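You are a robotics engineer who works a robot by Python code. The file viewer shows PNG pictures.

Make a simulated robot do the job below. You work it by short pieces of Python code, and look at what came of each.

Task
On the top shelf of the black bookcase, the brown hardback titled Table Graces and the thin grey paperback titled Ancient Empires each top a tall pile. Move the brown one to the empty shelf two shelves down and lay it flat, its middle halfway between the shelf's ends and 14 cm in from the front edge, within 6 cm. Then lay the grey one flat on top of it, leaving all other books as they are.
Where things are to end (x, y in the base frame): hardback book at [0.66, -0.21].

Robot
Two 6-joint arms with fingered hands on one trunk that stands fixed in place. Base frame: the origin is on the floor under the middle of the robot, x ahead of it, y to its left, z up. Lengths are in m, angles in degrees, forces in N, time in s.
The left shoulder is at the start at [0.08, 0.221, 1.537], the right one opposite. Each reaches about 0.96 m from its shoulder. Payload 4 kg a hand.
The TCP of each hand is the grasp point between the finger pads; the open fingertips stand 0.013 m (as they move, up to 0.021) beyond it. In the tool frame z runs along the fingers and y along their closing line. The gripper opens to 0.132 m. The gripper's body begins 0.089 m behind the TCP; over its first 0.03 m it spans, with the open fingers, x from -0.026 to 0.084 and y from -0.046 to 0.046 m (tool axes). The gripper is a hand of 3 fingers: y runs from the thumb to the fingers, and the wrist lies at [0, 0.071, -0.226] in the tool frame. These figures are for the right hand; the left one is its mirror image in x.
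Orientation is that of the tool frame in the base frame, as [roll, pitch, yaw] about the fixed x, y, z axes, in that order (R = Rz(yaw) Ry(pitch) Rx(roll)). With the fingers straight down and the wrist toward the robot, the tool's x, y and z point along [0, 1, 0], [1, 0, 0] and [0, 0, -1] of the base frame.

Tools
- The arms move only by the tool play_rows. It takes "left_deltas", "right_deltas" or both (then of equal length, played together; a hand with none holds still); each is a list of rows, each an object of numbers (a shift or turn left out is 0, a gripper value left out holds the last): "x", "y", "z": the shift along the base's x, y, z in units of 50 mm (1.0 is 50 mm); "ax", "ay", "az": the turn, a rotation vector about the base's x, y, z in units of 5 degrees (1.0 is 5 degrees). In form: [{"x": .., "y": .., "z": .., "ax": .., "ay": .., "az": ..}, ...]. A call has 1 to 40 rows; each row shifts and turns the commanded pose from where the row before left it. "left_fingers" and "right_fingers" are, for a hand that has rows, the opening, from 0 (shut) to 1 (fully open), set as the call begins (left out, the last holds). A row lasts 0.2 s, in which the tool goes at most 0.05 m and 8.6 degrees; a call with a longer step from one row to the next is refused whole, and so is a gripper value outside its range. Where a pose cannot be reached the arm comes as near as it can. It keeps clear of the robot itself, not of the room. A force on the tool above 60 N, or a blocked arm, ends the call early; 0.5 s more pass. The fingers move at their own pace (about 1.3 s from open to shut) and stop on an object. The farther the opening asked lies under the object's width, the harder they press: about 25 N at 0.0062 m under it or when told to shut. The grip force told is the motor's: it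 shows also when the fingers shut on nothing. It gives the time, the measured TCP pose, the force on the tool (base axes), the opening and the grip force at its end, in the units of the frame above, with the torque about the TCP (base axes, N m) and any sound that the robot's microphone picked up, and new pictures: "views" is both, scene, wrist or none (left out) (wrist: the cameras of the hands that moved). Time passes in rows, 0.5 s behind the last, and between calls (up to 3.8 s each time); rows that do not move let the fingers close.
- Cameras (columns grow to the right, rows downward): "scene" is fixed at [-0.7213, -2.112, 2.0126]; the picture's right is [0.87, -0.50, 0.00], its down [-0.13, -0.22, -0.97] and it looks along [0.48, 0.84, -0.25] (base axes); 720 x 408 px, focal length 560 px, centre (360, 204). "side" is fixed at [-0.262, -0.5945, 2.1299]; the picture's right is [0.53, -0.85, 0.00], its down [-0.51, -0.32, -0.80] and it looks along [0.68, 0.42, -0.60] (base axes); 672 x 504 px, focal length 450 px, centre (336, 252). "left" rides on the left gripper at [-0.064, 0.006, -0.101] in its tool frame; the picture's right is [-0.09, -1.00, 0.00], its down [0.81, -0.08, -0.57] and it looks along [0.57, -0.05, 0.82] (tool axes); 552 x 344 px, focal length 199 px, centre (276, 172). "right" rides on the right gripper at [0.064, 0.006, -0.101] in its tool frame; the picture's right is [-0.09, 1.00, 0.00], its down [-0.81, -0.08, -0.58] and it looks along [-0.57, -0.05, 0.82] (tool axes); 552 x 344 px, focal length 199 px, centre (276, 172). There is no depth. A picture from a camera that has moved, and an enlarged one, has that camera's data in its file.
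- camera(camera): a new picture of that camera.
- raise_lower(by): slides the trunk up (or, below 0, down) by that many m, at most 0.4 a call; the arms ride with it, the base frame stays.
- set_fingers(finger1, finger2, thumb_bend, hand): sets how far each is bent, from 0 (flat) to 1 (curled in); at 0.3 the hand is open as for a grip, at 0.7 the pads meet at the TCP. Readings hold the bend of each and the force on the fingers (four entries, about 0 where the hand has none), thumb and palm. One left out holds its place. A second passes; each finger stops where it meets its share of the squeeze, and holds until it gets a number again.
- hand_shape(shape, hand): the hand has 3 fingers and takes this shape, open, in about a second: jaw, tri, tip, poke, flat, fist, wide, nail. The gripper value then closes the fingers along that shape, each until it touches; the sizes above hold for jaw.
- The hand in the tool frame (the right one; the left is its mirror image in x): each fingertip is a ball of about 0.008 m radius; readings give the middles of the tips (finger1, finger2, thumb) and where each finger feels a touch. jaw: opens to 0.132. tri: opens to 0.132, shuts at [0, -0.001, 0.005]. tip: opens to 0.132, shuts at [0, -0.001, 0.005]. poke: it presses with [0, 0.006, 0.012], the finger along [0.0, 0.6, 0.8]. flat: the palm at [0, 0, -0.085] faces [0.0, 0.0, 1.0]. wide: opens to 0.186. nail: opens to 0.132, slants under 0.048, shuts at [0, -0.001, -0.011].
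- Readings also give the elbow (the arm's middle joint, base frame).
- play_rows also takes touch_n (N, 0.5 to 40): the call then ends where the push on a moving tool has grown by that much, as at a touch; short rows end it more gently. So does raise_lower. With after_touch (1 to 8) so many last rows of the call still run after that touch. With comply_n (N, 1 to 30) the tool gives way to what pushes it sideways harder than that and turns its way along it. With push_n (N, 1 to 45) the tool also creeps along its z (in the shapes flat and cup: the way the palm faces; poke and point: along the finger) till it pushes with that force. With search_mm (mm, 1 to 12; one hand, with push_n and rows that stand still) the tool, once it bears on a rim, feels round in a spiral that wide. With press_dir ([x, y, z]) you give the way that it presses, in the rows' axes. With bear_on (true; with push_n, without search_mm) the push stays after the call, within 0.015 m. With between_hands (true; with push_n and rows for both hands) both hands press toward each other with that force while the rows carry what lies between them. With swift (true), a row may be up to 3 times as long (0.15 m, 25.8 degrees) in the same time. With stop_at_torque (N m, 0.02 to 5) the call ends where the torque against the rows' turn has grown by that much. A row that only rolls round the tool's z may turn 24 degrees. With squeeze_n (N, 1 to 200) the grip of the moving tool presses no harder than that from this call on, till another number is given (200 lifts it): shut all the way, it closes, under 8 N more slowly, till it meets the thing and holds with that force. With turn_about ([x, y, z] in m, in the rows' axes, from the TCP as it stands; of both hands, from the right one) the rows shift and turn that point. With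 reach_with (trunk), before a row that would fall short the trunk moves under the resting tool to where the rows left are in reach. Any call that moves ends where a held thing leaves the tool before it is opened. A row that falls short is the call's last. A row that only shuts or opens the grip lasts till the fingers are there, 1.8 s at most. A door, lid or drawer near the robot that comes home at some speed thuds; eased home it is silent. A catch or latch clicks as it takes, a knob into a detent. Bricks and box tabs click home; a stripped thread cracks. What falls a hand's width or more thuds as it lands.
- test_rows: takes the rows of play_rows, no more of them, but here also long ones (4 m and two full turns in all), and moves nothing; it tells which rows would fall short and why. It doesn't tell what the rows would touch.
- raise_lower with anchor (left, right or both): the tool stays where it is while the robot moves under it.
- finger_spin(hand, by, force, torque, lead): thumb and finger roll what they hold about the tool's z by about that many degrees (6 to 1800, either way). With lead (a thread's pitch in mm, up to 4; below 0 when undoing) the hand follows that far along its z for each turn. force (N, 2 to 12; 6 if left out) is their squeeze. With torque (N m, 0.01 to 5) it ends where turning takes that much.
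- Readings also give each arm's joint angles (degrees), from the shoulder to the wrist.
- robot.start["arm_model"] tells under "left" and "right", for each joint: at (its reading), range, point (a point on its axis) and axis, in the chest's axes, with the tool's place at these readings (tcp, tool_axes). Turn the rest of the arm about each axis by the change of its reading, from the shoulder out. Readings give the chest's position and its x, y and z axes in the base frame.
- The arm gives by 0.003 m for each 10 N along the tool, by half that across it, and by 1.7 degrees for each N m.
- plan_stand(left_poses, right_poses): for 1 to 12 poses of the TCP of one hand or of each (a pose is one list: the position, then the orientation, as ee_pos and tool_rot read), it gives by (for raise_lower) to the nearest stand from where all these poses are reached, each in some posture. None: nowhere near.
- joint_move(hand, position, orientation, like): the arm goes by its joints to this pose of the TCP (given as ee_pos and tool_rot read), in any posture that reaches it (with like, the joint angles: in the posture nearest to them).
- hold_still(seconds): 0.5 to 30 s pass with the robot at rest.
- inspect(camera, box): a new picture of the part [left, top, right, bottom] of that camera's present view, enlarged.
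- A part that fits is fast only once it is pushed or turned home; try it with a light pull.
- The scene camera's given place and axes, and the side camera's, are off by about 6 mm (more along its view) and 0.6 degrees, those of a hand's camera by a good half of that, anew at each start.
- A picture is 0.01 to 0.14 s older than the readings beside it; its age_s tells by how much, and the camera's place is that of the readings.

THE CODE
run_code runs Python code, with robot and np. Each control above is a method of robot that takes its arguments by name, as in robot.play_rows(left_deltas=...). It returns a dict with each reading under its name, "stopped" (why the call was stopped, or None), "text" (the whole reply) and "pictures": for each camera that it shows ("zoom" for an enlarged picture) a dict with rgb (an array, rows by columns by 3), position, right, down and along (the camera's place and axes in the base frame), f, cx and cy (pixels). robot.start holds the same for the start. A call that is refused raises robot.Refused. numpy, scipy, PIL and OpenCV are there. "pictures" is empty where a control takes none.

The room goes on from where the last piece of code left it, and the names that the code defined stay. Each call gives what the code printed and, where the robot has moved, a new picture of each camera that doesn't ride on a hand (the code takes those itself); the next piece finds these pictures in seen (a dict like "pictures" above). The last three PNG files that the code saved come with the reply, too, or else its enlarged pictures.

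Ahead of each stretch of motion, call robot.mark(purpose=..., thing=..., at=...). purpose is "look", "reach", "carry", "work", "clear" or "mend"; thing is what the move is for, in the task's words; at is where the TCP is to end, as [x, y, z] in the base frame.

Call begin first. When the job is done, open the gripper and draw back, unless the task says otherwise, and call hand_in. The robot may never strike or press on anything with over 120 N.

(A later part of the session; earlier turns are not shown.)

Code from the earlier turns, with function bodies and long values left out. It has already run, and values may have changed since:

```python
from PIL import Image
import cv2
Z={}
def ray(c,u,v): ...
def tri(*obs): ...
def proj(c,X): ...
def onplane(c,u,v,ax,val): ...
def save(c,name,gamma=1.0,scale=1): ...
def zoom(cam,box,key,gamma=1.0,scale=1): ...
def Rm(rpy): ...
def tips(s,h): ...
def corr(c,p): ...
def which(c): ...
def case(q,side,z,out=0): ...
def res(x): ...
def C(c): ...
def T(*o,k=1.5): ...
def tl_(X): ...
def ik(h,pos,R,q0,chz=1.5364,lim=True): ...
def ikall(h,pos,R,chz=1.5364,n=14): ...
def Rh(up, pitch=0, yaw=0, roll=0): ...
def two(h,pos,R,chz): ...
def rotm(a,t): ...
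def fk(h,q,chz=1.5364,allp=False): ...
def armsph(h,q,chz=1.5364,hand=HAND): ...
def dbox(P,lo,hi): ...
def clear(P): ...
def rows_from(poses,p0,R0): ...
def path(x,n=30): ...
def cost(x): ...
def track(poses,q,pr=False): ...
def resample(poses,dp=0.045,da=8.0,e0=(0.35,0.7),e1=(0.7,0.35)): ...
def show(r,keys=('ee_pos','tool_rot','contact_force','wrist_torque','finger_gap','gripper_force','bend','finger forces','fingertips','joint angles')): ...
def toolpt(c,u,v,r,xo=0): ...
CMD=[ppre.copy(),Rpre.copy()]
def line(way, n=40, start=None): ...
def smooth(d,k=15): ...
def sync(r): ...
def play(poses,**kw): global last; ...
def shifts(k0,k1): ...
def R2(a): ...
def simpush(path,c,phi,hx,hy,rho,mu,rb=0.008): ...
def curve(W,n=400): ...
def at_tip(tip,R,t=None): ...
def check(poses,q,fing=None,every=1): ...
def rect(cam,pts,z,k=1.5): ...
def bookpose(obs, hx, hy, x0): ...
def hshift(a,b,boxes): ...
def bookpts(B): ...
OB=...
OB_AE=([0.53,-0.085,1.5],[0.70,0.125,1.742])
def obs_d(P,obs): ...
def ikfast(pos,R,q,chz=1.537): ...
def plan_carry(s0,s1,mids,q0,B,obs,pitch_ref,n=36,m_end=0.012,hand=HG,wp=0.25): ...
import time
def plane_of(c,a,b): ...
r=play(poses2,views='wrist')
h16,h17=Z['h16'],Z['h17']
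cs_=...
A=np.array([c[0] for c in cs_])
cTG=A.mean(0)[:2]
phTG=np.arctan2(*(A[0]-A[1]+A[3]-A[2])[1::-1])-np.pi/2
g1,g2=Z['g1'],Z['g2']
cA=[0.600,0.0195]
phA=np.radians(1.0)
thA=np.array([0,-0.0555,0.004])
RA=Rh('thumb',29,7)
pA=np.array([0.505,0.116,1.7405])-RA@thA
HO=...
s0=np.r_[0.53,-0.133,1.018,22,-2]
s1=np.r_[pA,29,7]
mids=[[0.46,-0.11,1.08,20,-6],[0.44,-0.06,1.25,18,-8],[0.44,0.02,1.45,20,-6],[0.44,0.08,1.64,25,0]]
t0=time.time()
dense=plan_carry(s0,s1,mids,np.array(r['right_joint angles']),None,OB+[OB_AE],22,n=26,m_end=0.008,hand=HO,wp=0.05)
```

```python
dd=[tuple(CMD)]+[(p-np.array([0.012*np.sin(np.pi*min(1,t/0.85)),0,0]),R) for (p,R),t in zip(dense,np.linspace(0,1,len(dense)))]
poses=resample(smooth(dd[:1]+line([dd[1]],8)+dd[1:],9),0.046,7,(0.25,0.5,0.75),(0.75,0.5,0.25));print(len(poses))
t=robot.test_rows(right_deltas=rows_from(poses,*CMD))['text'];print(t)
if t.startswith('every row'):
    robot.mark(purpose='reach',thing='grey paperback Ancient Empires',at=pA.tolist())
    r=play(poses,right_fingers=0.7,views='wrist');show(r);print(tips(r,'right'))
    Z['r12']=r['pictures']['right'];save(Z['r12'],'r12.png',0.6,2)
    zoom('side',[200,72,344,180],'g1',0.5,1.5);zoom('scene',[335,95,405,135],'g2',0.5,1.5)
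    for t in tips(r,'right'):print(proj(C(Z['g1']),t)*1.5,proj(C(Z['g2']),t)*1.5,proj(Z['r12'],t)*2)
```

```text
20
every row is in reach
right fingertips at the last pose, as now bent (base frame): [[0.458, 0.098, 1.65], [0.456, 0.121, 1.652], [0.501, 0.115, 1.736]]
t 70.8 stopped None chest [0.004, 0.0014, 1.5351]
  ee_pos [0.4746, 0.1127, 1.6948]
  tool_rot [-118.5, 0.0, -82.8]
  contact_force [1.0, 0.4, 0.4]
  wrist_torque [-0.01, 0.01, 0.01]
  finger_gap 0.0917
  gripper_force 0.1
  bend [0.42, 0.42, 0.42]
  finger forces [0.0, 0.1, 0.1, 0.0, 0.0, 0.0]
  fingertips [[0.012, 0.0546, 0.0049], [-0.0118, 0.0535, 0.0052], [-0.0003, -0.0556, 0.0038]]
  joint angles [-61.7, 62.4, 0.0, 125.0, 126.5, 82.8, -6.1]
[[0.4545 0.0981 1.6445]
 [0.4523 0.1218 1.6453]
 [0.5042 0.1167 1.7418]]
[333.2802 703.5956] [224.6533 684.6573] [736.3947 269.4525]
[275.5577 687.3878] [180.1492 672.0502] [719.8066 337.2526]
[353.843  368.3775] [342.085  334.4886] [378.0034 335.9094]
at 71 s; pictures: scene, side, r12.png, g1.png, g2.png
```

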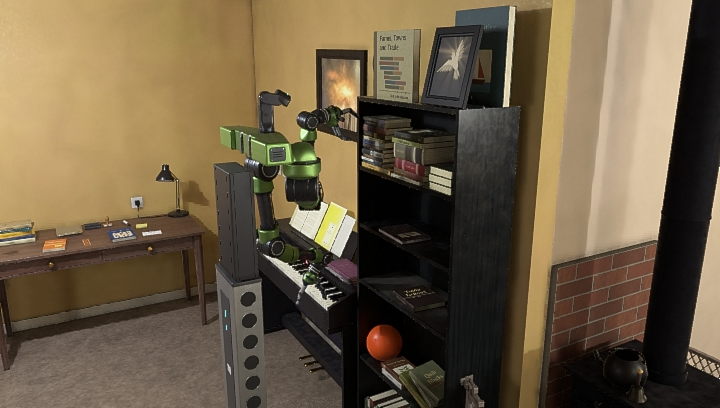

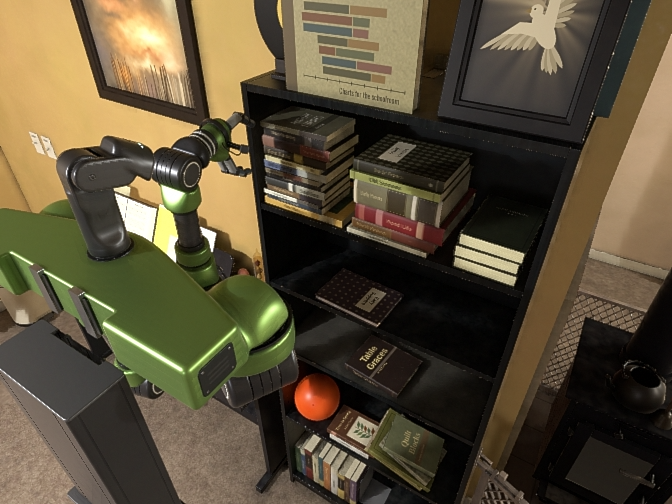

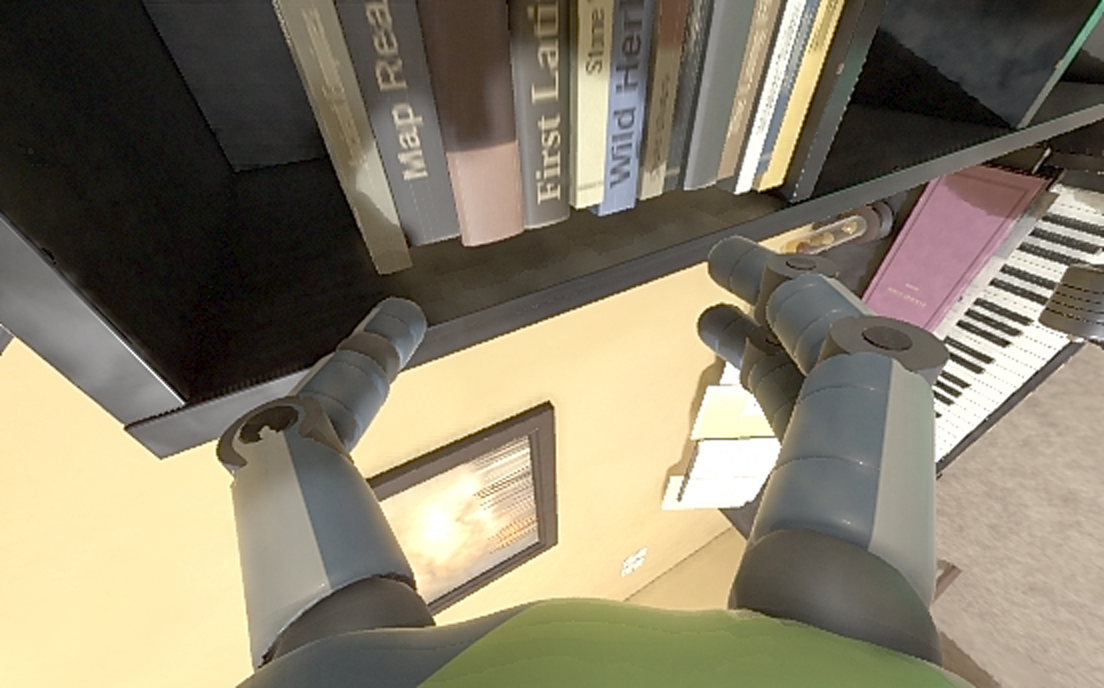

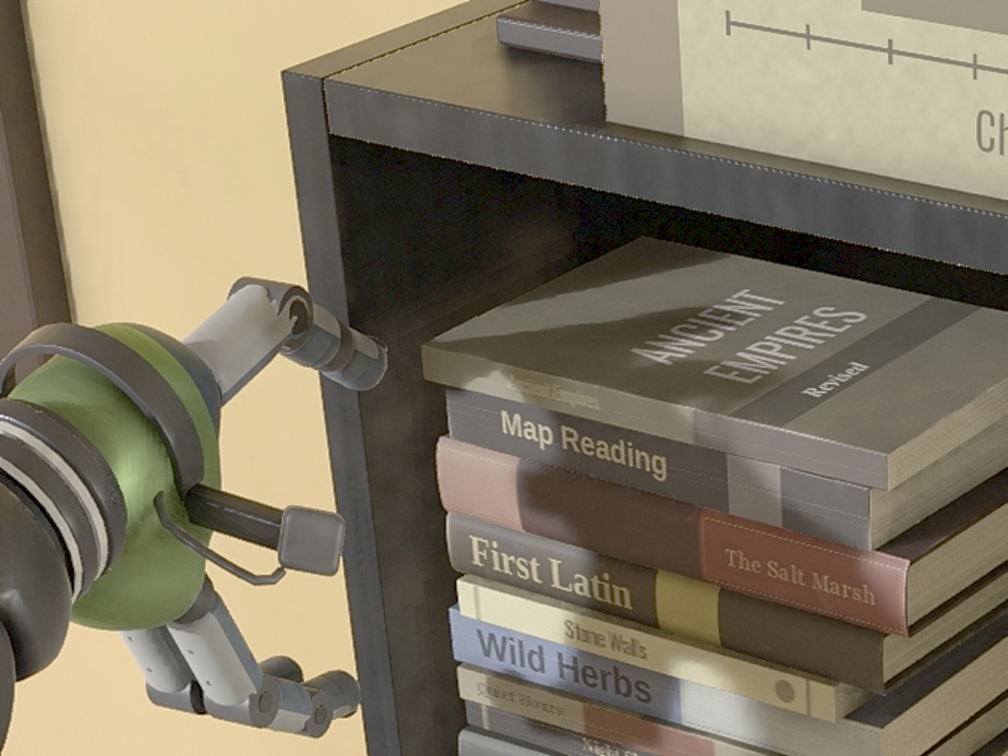

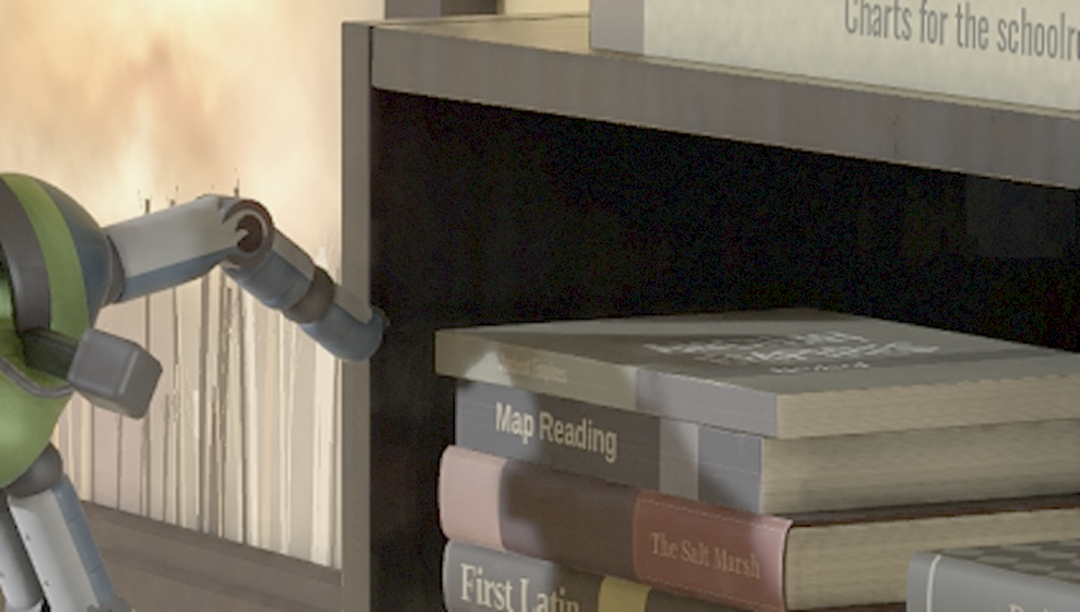

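```python
print(T((Z['g1'],362,365),(Z['g2'],353,333)),tips(r,'right')[2])
print(T((Z['g1'],421,345),(Z['g2'],435,330)))
r12=Z['r12']
for n,X in dict(AEfl=[0.533,0.112,1.742],AEflb=[0.5335,0.112,1.7292],under=[0.5232,0.1328,1.8114],topout=[0.5229,0.15,1.829],MRfl=[0.5361,0.105,1.728]).items():print(n,proj(r12,X)*2)
print(tri((r12,378/2,275/2),(C(Z['g2']),435/1.5,330/1.5)),tri((r12,186/2,404/2),(C(Z['g2']),372/1.5,88/1.5)))
a_=robot.inspect(camera='side',box=[238,112,274,139])['pictures']['zoom'];b_=robot.inspect(camera='scene',box=[350,110,372,123])['pictures']['zoom']
Z['g4']=a_;Z['g5']=b_
for k,c in (('g4',a_),('g5',b_)):
    im=cv2.resize((255*(c['rgb']/255.)**0.45).astype(np.uint8),None,fx=1.5,fy=1.5,interpolation=cv2.INTER_CUBIC)
    t=tips(r,'right')[2];u=proj(C(c),t)*1.5;rad=0.008*c['f']*1.5/((t-c['position'])@c['along'])
    cv2.circle(im,tuple(int(v) for v in u),int(rad),(255,0,0),1);Image.fromarray(im).save(k+'.png');print(u,rad)
```

```text
(array([0.5076, 0.1161, 1.742 ]), [0.0, 0.0]) [0.5042 0.1167 1.7418]
(array([0.5324, 0.1111, 1.742 ]), [0.0, 0.0])
AEfl [358.031  281.5577]
AEflb [393.8413 271.0856]
under [157.3981 414.5065]
topout [128.0125 469.6267]
MRfl [389.984 250.269]
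(array([0.5339, 0.1127, 1.7383]), [0.0035, 0.0035]) (array([0.5288, 0.1387, 1.809 ]), [0.0026, 0.0026])
[373.0371 357.0571] 81.92307821663789
[445.5454 314.698 ] 42.566743282932045
at 71 s; pictures: g4.png, g5.png
```

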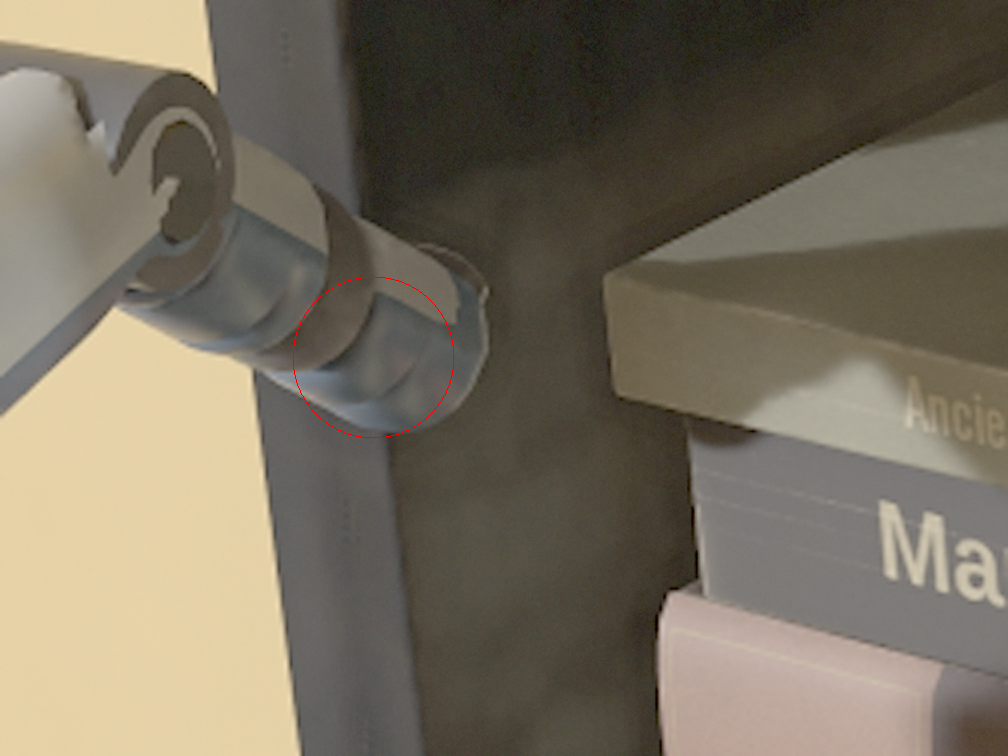

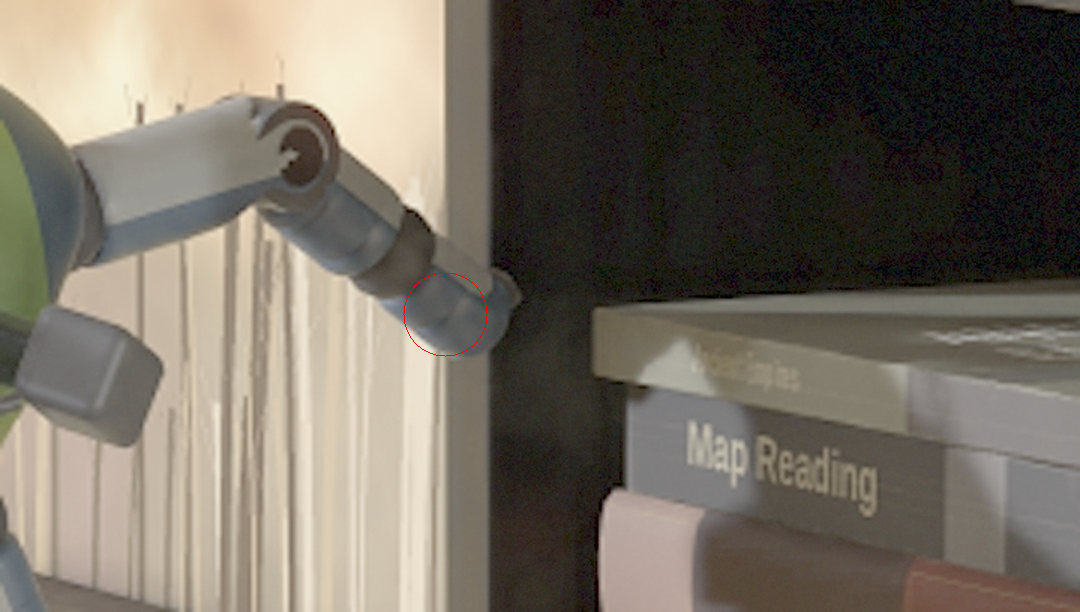

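```python
sync(r);thA=np.array(r['right_fingertips'][2]);RA=Rh('thumb',29,6)
way=[at_tip([0.512,0.1228,1.7405],RA,thA),at_tip([0.557,0.123,1.7405],RA,thA)]
poses=resample(line(way),0.005,3,(0.8,),(0.6,))
robot.mark(purpose='reach',thing='grey paperback Ancient Empires',at=poses[-1][0].tolist())
r=play(poses,touch_n=3.0,views='wrist');show(r);print(tips(r,'right'))
Z['r13']=r['pictures']['right'];save(Z['r13'],'r13.png',0.6,2)
zoom('side',[215,85,359,193],'g1',0.5,1.5);zoom('scene',[345,100,415,140],'g2',0.5,1.5);
```

```text
t 73.7 stopped None chest [0.0045, 0.0013, 1.5351]
  ee_pos [0.5262, 0.1173, 1.6936]
  tool_rot [-119.1, 0.3, -83.9]
  contact_force [0.2, -1.0, 0.4]
  wrist_torque [0.05, 0.0, 0.0]
  finger_gap 0.0917
  gripper_force 0.1
  bend [0.42, 0.42, 0.42]
  finger forces [0.1, 0.1, 0.1, 0.0, 0.0, 0.0]
  fingertips [[0.012, 0.0546, 0.0049], [-0.0118, 0.0535, 0.0052], [-0.0003, -0.0556, 0.0038]]
  joint angles [-55.6, 62.8, 0.0, 119.1, 130.7, 80.1, -1.2]
[[0.5053 0.1033 1.6434]
 [0.5036 0.127  1.6444]
 [0.5564 0.1206 1.7403]]
at 74 s; pictures: scene, side, r13.png, g1.png, g2.png
```

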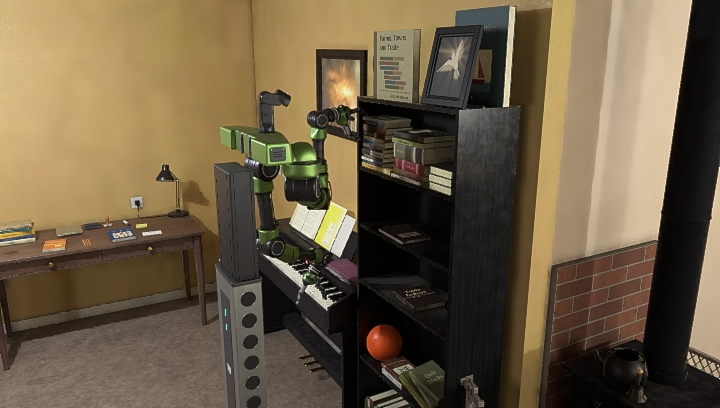

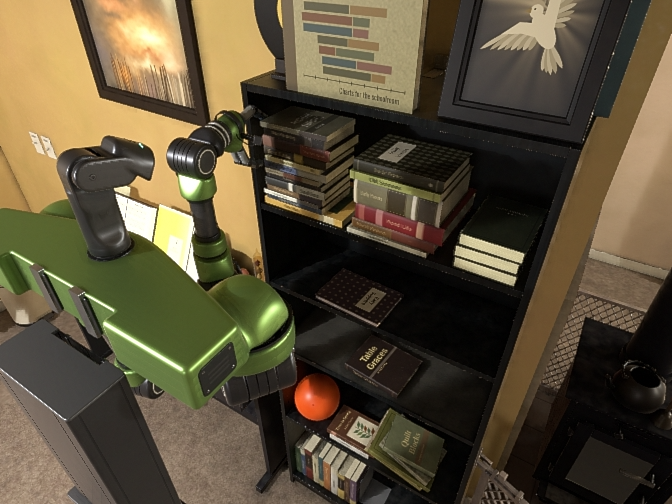

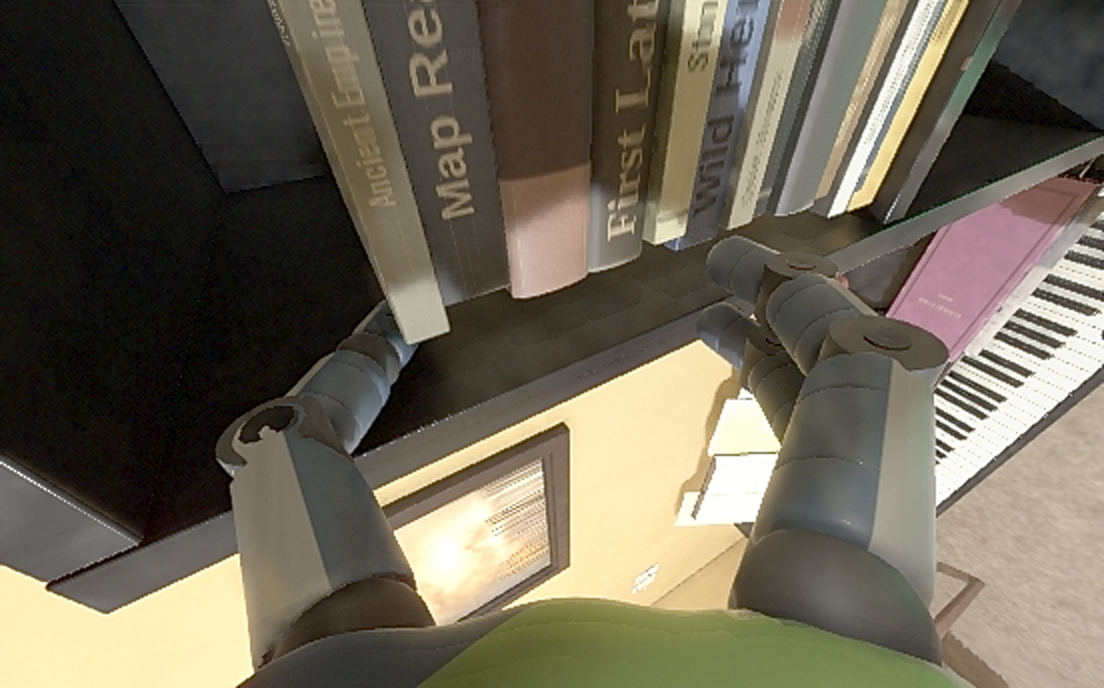

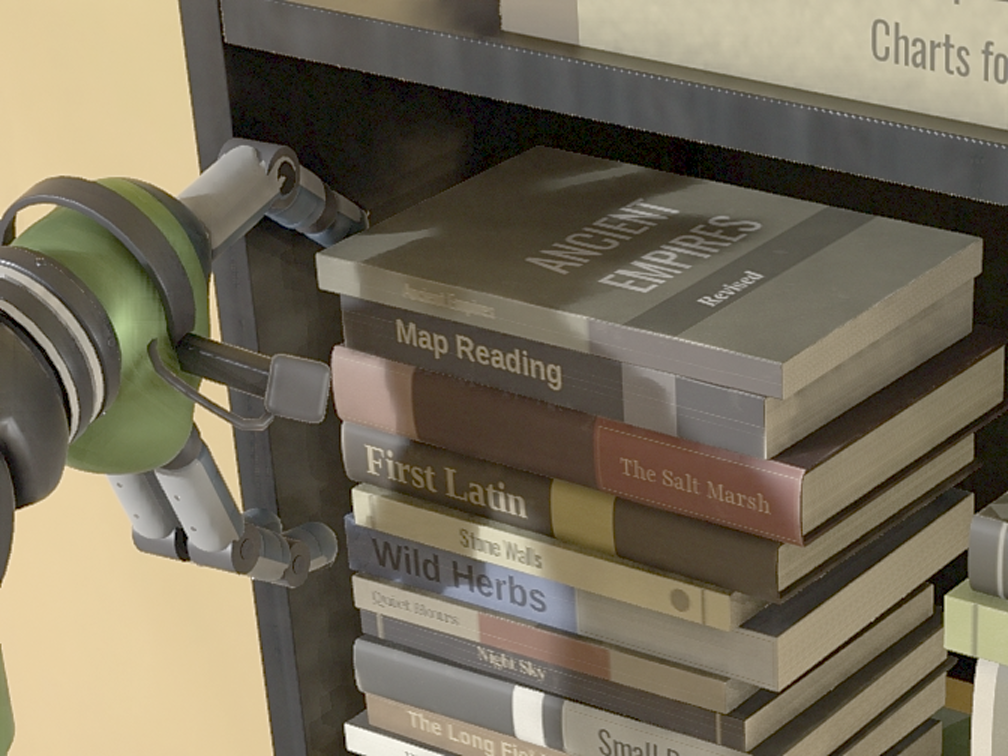

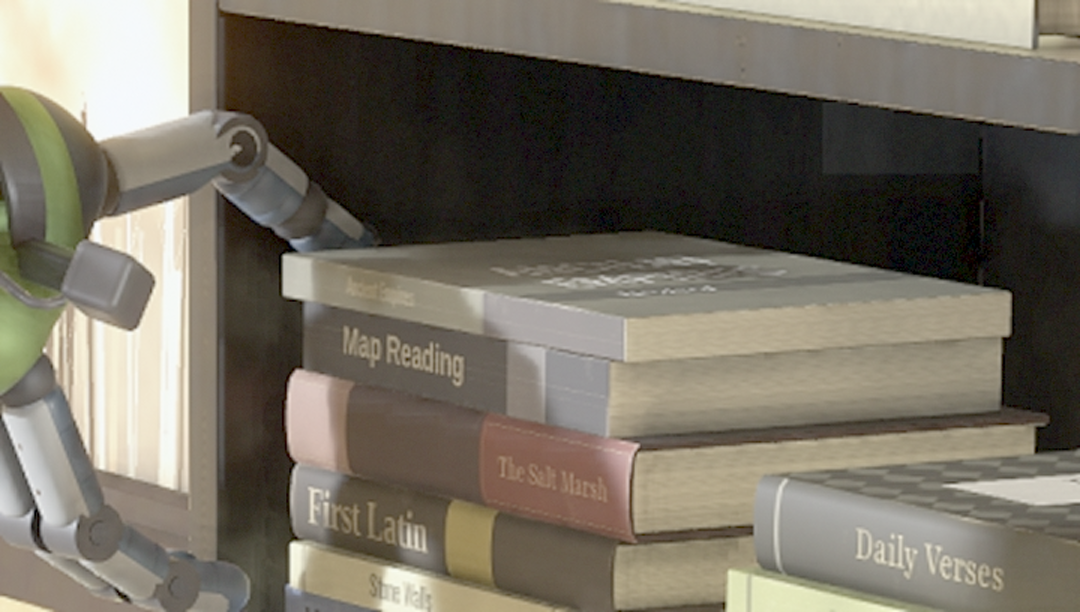

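```python
sync(r)
pp=curve([[0.5564,0.1206],[0.545,0.108],[0.523,0.08],[0.506,0.051],[0.500,0.039]],200)
for rho in [0.09,0.11]:
  for mu in [0.35,0.45,0.7]:
    c,ph,l=simpush(pp,[0.597,0.0195],phA,0.065,0.0925,rho,mu,0.0085)[-1];print(rho,mu,'com',c.round(3),'phi',round(np.degrees(ph)),'depth',round(l[0]+0.065,3),'corner',(c+R2(ph)@[-0.065,0.0925]).round(3))
d=[tuple(CMD)]+[at_tip([x_,y_,1.7405],Rh('thumb',29-8*t,6-20*t),thA) for (x_,y_),t in zip(pp,np.linspace(0,1,len(pp)))]
poses=resample(d,0.008,3,(0.5,),(0.7,0.4));check(poses,r['right_joint angles'],np.array([[-0.012,0.054,0.005],[0,-0.057,-0.045]]),3)
robot.mark(purpose='work',thing='grey paperback Ancient Empires',at=poses[-1][0].tolist())
r=play(poses,views='wrist');show(r);print(tips(r,'right'))
Z['r14']=r['pictures']['right'];save(Z['r14'],'r14.png',0.6,2)
zoom('side',[235,90,395,210],'g1',0.5,1.5);zoom('scene',[345,100,435,150],'g2',0.5,1.5);
```

```text
0.09 0.35 com [ 0.592 -0.028] phi 26 depth 0.012 corner [0.493 0.026]
0.09 0.45 com [ 0.588 -0.029] phi 28 depth 0.018 corner [0.488 0.023]
0.09 0.7 com [ 0.583 -0.03 ] phi 30 depth 0.028 corner [0.48  0.017]
0.11 0.35 com [ 0.589 -0.035] phi 21 depth 0.009 corner [0.495 0.028]
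0.11 0.45 com [ 0.584 -0.036] phi 22 depth 0.015 corner [0.489 0.025]
0.11 0.7 com [ 0.576 -0.037] phi 25 depth 0.028 corner [0.478 0.019]
[0.524 0.115 1.694] [-56.  63.   0. 119. 130.  80.  -1.] arm-case 0.169 body 0.105 left 0.121 [[0.502, 0.125, 1.644], [0.512, 0.114, 1.765]]
[0.509 0.098 1.692] [-59.  61.   0. 121. 122.  77.  -1.] arm-case 0.187 body 0.089 left 0.104 [[0.489, 0.11, 1.642], [0.494, 0.098, 1.764]]
[0.495 0.079 1.691] [-61.  59.   0. 122. 115.  75.  -1.] arm-case 0.201 body 0.077 left 0.092 [[0.478, 0.093, 1.64], [0.478, 0.081, 1.762]]
[0.484 0.059 1.691] [-62.  58.   0. 124. 108.  73.  -1.] arm-case 0.210 body 0.069 left 0.085 [[0.47, 0.074, 1.639], [0.464, 0.063, 1.76]]
[0.477 0.044 1.69 ] [-62.  57.   0. 124. 104.  71.  -1.] arm-case 0.214 body 0.066 left 0.082 [[0.466, 0.06, 1.638], [0.456, 0.05, 1.759]]
t 76.9 stopped None chest [0.0039, 0.0016, 1.5351]
  ee_pos [0.4783, 0.0471, 1.6904]
  tool_rot [-110.7, -0.1, -104.1]
  contact_force [0.6, 0.8, -0.4]
  wrist_torque [-0.03, 0.02, 0.01]
  finger_gap 0.0921
  gripper_force 0.0
  bend [0.42, 0.42, 0.42]
  finger forces [0.1, 0.0, 0.0, 0.1, 0.6, 0.0]
  fingertips [[0.012, 0.0546, 0.0049], [-0.0118, 0.0535, 0.0052], [-0.0003, -0.0556, 0.0038]]
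  joint angles [-62.7, 56.7, 0.0, 124.9, 103.7, 71.1, -1.6]
[[0.4611 0.039  1.6376]
 [0.4675 0.0619 1.6385]
 [0.5009 0.0418 1.7411]]
at 77 s; pictures: scene, side, r14.png, g1.png, g2.png
```

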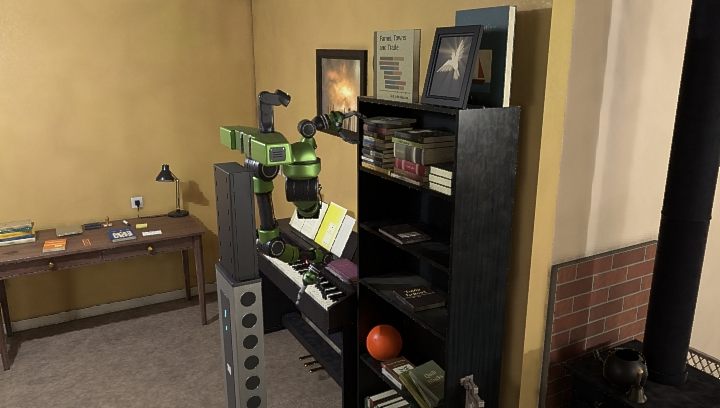

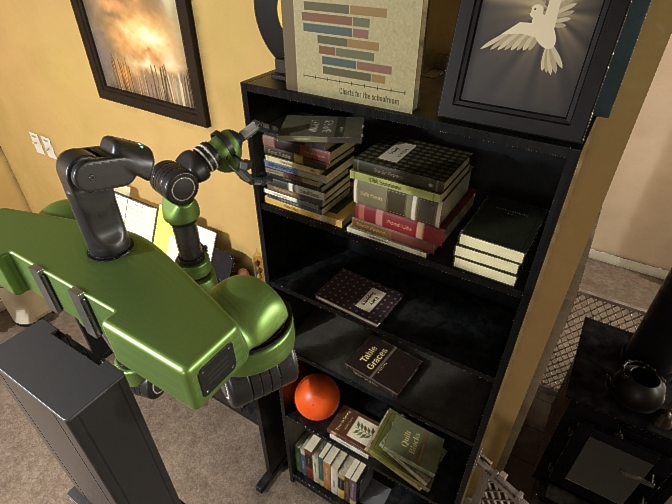

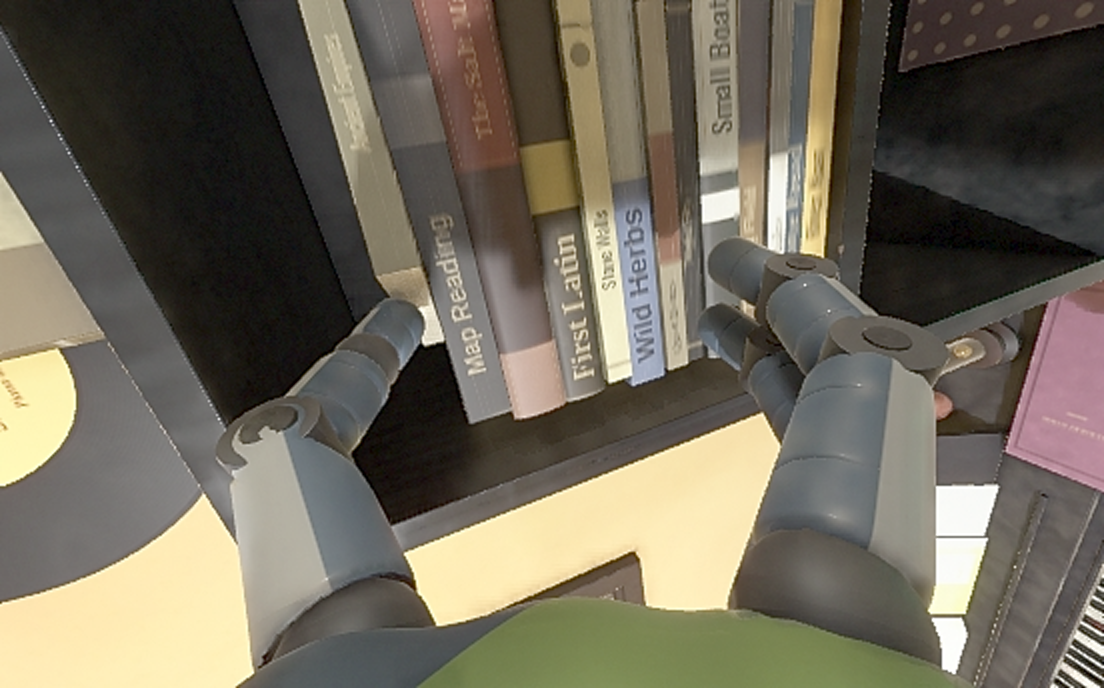

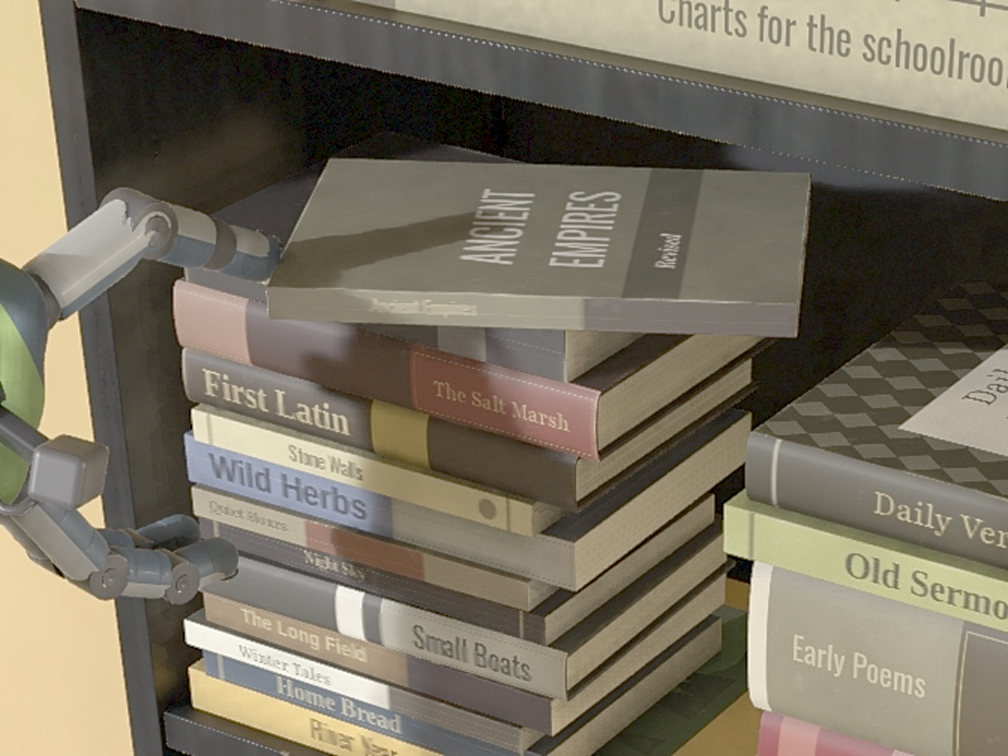

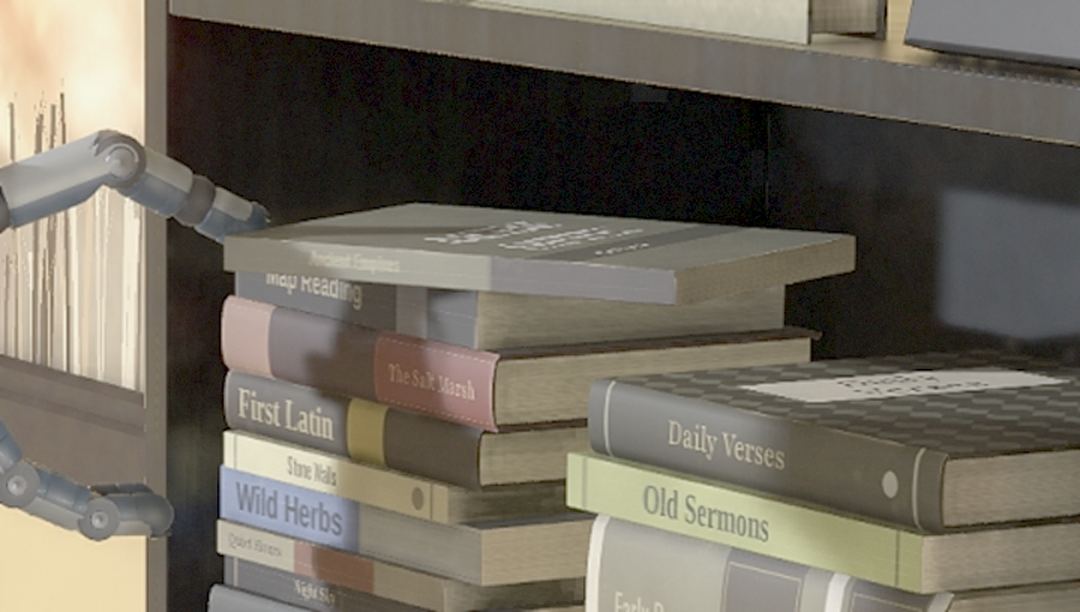

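```python
g1,g2=Z['g1'],Z['g2']
cs_=[T((g1,266,287),(g2,222,237)),T((g1,799,304),(g2,677,271)),T((g1,810,174),(g2,855,235)),T((g1,329,158),(g2,414,203))]
for c in cs_:print(c)
A=np.array([c[0] for c in cs_]);cA=A.mean(0)[:2];phA=np.arctan2(*(A[0]-A[1]+A[3]-A[2])[1::-1])-np.pi/2;print(cA,np.degrees(phA))
print(T((g1,564,383),(g2,475,350)),T((g1,598,391),(g2,499,354)))
for yaw in [-15,-25,-35]:
    print(yaw,two('right',[0.51,0.01,1.735],Rh('thumb',0,yaw),1.537),two('right',[0.49,0.03,1.735],Rh('thumb',-5,yaw),1.537))
for yaw in [-8,-12,-20]:
  for y in [-0.19,-0.21]:
    print(yaw,y,two('right',[0.507,y,0.982],Rh('thumb',3,yaw),1.537))
```

```text
(array([0.4851, 0.0237, 1.7413]), [0.0002, 0.0002])
(array([ 0.5717, -0.1435,  1.7409]), [0.0, 0.0])
(array([ 0.6867, -0.0847,  1.7408]), [0.0006, 0.0006])
(array([0.601 , 0.0821, 1.7417]), [0.0002, 0.0002])
[ 0.5861 -0.0306] 27.287772885395537
(array([ 0.5363, -0.068 ,  1.7073]), [0.0, 0.0]) (array([ 0.5377, -0.0818,  1.7072]), [0.0003, 0.0003])
-15 (array([-54.,  50.,   0., 128., 110.,  49.,   2.]), array([0.26, 0.03, 1.32])) (array([-57.,  47.,   0., 128., 103.,  44.,   7.]), array([0.24, 0.03, 1.31]))
-25 (array([-55.,  51.,   0., 121.,  93.,  49.,  10.]), array([0.26, 0.04, 1.33])) (array([-58.,  48.,   0., 121.,  86.,  45.,  15.]), array([0.24, 0.04, 1.32]))
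-35 (array([-56.,  53.,   0., 114.,  78.,  52.,  17.]), array([0.26, 0.04, 1.34])) (array([-58.,  50.,   0., 114.,  72.,  48.,  22.]), array([0.24, 0.05, 1.33]))
-8 -0.19 (array([-18., -12.,   0.,  64.,  21.,  78., 159.]), array([ 0.04, -0.23,  1.16]))
-8 -0.21 (array([-12., -12.,   0.,  65.,  17.,  77., 164.]), array([ 0.04, -0.23,  1.16]))
-12 -0.19 (array([-21., -10.,   0.,  63.,  27.,  81., 154.]), array([ 0.05, -0.23,  1.16]))
-12 -0.21 (array([-16., -11.,   0.,  64.,  23.,  79., 157.]), array([ 0.05, -0.23,  1.16]))
-20 -0.19 (array([-28.,  -7.,   0.,  60.,  36.,  86., 144.]), array([ 0.07, -0.23,  1.16]))
-20 -0.21 (array([-23.,  -9.,   0.,  61.,  33.,  84., 147.]), array([ 0.06, -0.23,  1.16]))
at 77 s; pictures: none, as the robot has not moved
```

```python
sync(r)
Rc=Rh('thumb',0,-22);pc=np.array([0.507,0.0165,1.7345])
way=[([0.468,0.054,1.703],Rh('thumb',15,-16)),([0.472,0.045,1.733],Rh('thumb',3,-20)),(pc,Rc)]
poses=resample(smooth(line(way),13),0.014,4,(0.6,),(0.7,0.4))
check(poses,r['right_joint angles'],np.array([[-0.012,0.033,0.005],[0,-0.035,0.004]]))
robot.mark(purpose='reach',thing='grey paperback Ancient Empires',at=pc.tolist())
r=play(poses,right_fingers=0.36,views='wrist');show(r);print(tips(r,'right'))
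Z['r15']=r['pictures']['right'];save(Z['r15'],'r15.png',0.6,2)
zoom('side',[235,90,395,210],'g1',0.5,1.5);zoom('scene',[345,100,435,150],'g2',0.5,1.5);
```

```text
[0.475 0.05  1.695] [-63.  56.   0. 124. 102.  69.   0.] arm-case 0.216 body 0.068 left 0.078 [[0.472, 0.063, 1.662], [0.489, 0.046, 1.727]]
[0.469 0.053 1.702] [-64.  55.   0. 123.  99.  65.   2.] arm-case 0.221 body 0.069 left 0.070 [[0.468, 0.066, 1.669], [0.482, 0.05, 1.735]]
[0.469 0.052 1.711] [-64.  54.   0. 123.  97.  62.   3.] arm-case 0.218 body 0.072 left 0.069 [[0.471, 0.064, 1.677], [0.48, 0.048, 1.744]]
[0.47  0.049 1.719] [-64.  54.   0. 123.  96.  58.   4.] arm-case 0.214 body 0.077 left 0.072 [[0.474, 0.061, 1.686], [0.479, 0.046, 1.753]]
[0.471 0.047 1.727] [-63.  53.   0. 123.  94.  55.   5.] arm-case 0.209 body 0.082 left 0.075 [[0.477, 0.057, 1.694], [0.478, 0.044, 1.762]]
[0.477 0.041 1.733] [-62.  52.   0. 123.  94.  52.   7.] arm-case 0.200 body 0.090 left 0.084 [[0.485, 0.051, 1.7], [0.482, 0.039, 1.768]]
[0.487 0.033 1.734] [-60.  52.   0. 123.  95.  51.   7.] arm-case 0.188 body 0.097 left 0.097 [[0.495, 0.043, 1.7], [0.492, 0.031, 1.768]]
[0.496 0.025 1.734] [-58.  51.   0. 123.  96.  50.   8.] arm-case 0.177 body 0.106 left 0.110 [[0.505, 0.035, 1.701], [0.501, 0.023, 1.769]]
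[0.503 0.02  1.734] [-57.  51.   0. 123.  96.  49.   8.] arm-case 0.169 body 0.112 left 0.119 [[0.512, 0.029, 1.701], [0.507, 0.018, 1.769]]
[0.507 0.017 1.735] [-56.  51.   0. 123.  97.  49.   8.] arm-case 0.165 body 0.115 left 0.124 [[0.516, 0.026, 1.702], [0.511, 0.015, 1.77]]
t 79.3 stopped None chest [0.0043, 0.0011, 1.5351]
  ee_pos [0.5069, 0.0166, 1.7341]
  tool_rot [-90.2, -0.2, -111.9]
  contact_force [0.3, -0.7, 0.4]
  wrist_torque [0.0, 0.0, 0.02]
  finger_gap 0.0475
  gripper_force 0.1
  bend [0.56, 0.55, 0.56]
  finger forces [0.0, 0.0, 0.0, 0.0, 0.0, 0.1]
  fingertips [[0.0119, 0.0318, 0.0048], [-0.0122, 0.032, 0.0052], [0.0006, -0.0335, 0.0039]]
  joint angles [-56.1, 50.7, 0.0, 124.0, 97.7, 49.2, 6.6]
[[0.5068 0.0037 1.7023]
 [0.5161 0.0259 1.702 ]
 [0.5104 0.0147 1.7676]]
at 79 s; pictures: scene, side, r15.png, g1.png, g2.png
```

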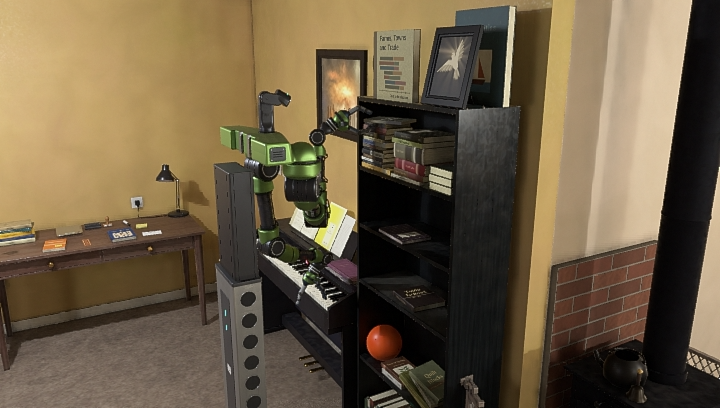

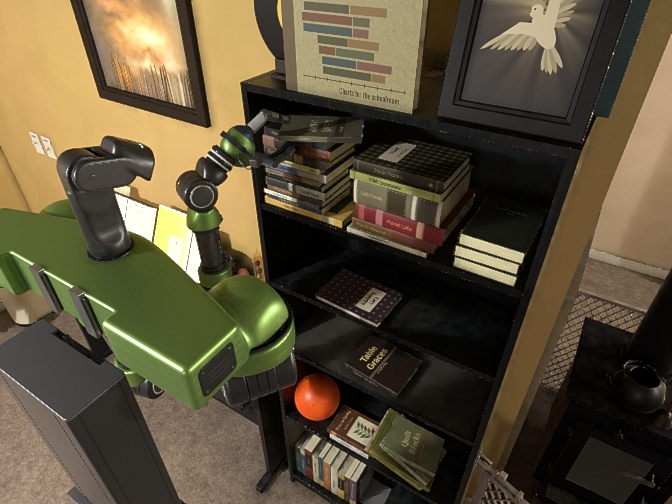

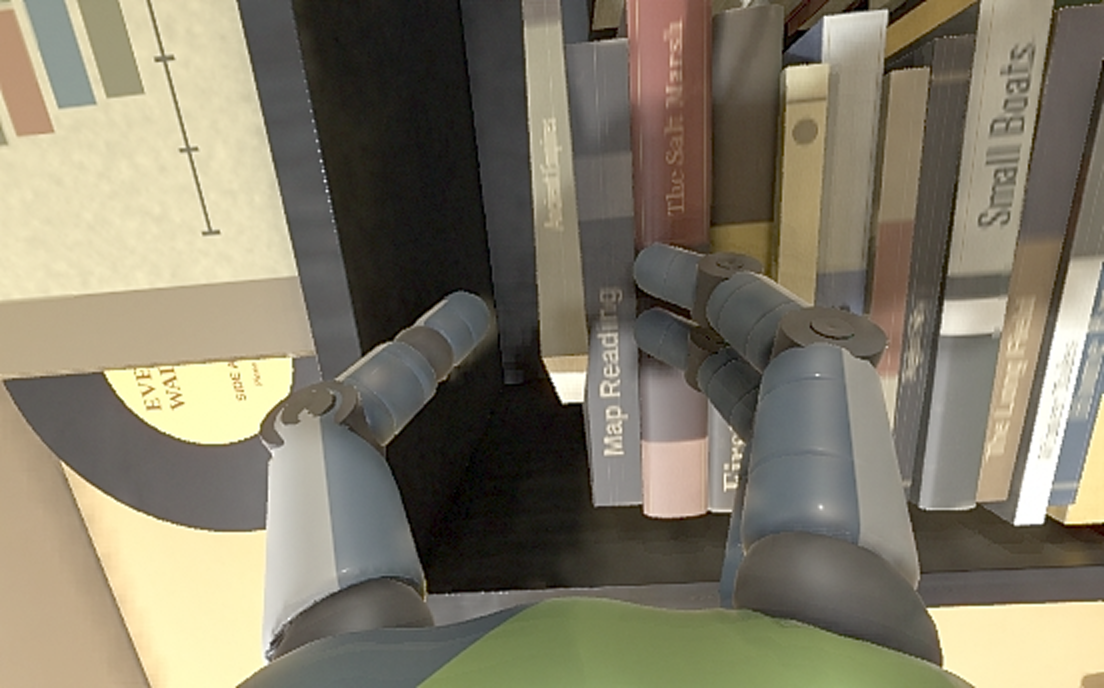

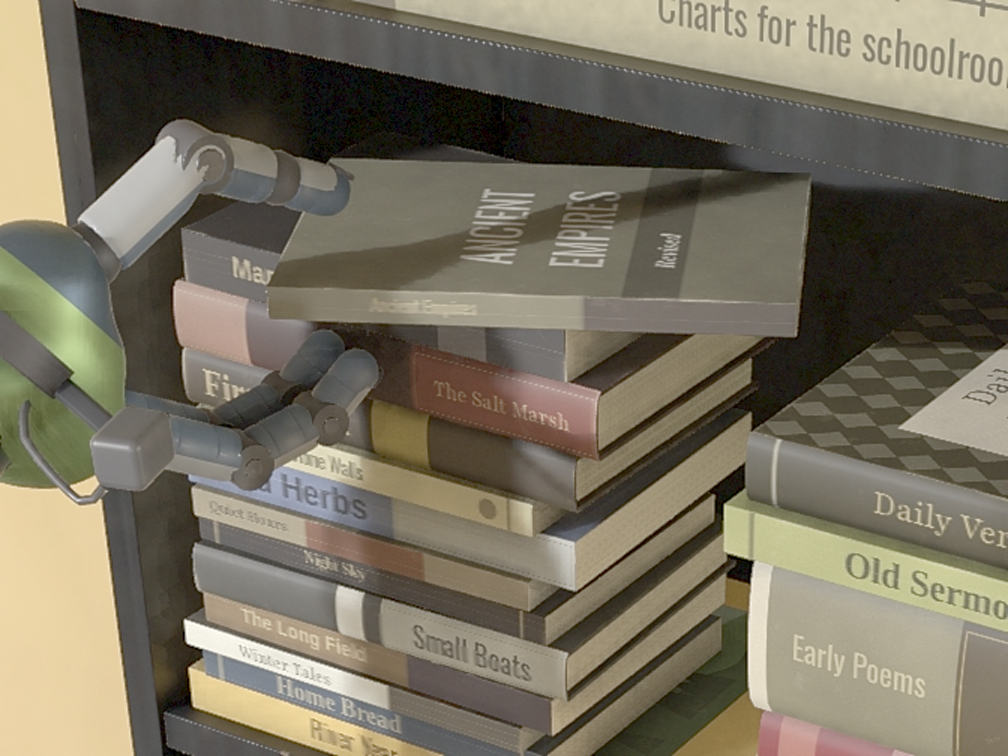

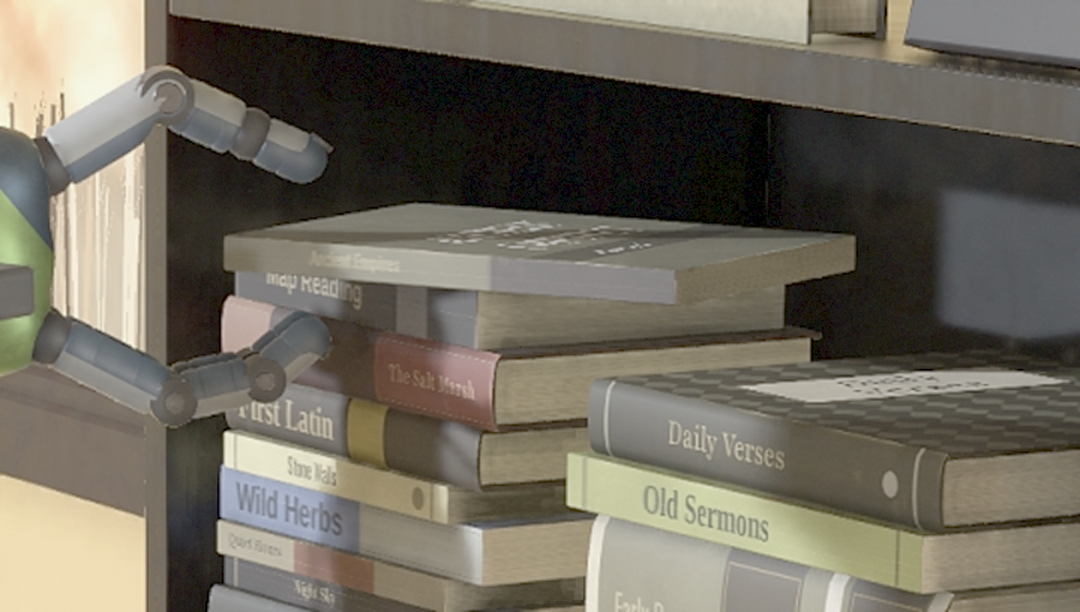

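```python
r=play([(pc,Rc)],right_fingers=0.0,squeeze_n=12);show(r,('ee_pos','finger_gap','gripper_force','finger forces','contact_force'))
if r['right_finger_gap']>0.006:
    ps=pc+[-0.0175,0.0105,0]
    robot.mark(purpose='work',thing='grey paperback Ancient Empires',at=ps.tolist())
    r=play(resample(line([(ps,Rc)]),0.007,3,(0.5,),(0.5,)));show(r,('ee_pos','finger_gap','gripper_force','finger forces','contact_force'))
    Rg=Rh('thumb',-6,-23);pg=np.array([0.5065,0.019,1.7345])
    robot.mark(purpose='reach',thing='grey paperback Ancient Empires',at=pg.tolist())
    r=play([tuple(CMD)]+resample(line([(pg,Rg)]),0.009,4,(0.6,),(0.5,)),right_fingers=0.21,views='wrist');show(r);print(tips(r,'right'))
    Z['r15']=r['pictures']['right'];save(Z['r15'],'r15.png',0.6,2)
zoom('side',[235,90,395,210],'g1',0.5,1.5);zoom('scene',[345,100,435,150],'g2',0.5,1.5);
```

```text
t 81.5 stopped None chest [0.0044, 0.0012, 1.5351]
  ee_pos [0.5072, 0.0163, 1.7339]
  finger_gap 0.0084
  gripper_force 12.4
  finger forces [5.7, 5.7, 0.1, 0.1, 10.8, 0.1]
  contact_force [-0.3, 0.0, 0.4]
t 83.0 stopped None chest [0.0043, 0.0011, 1.5351]
  ee_pos [0.4903, 0.0255, 1.7344]
  finger_gap 0.0083
  gripper_force 12.4
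  finger forces [6.0, 6.0, 0.0, 0.1, 11.3, 0.0]
  contact_force [-0.3, -0.2, -0.2]
t 85.2 stopped None chest [0.004, 0.0014, 1.5351]
  ee_pos [0.506, 0.0198, 1.735]
  tool_rot [-84.1, -0.2, -113.0]
  contact_force [0.3, -0.3, 0.5]
  wrist_torque [-0.01, -0.03, -0.01]
  finger_gap 0.0267
  gripper_force 0.1
  bend [0.62, 0.62, 0.61]
  finger forces [0.0, 0.0, 0.1, 0.0, 0.0, 0.1]
  fingertips [[0.012, 0.0217, 0.0065], [-0.0117, 0.0225, 0.0056], [0.0005, -0.0228, 0.0043]]
  joint angles [-55.3, 47.3, 0.0, 123.8, 92.6, 43.0, 12.7]
[[0.5093 0.0053 1.7141]
 [0.5178 0.0274 1.7132]
 [0.5076 0.0187 1.7581]]
at 85 s; pictures: scene, side, r15.png, g1.png, g2.png
```

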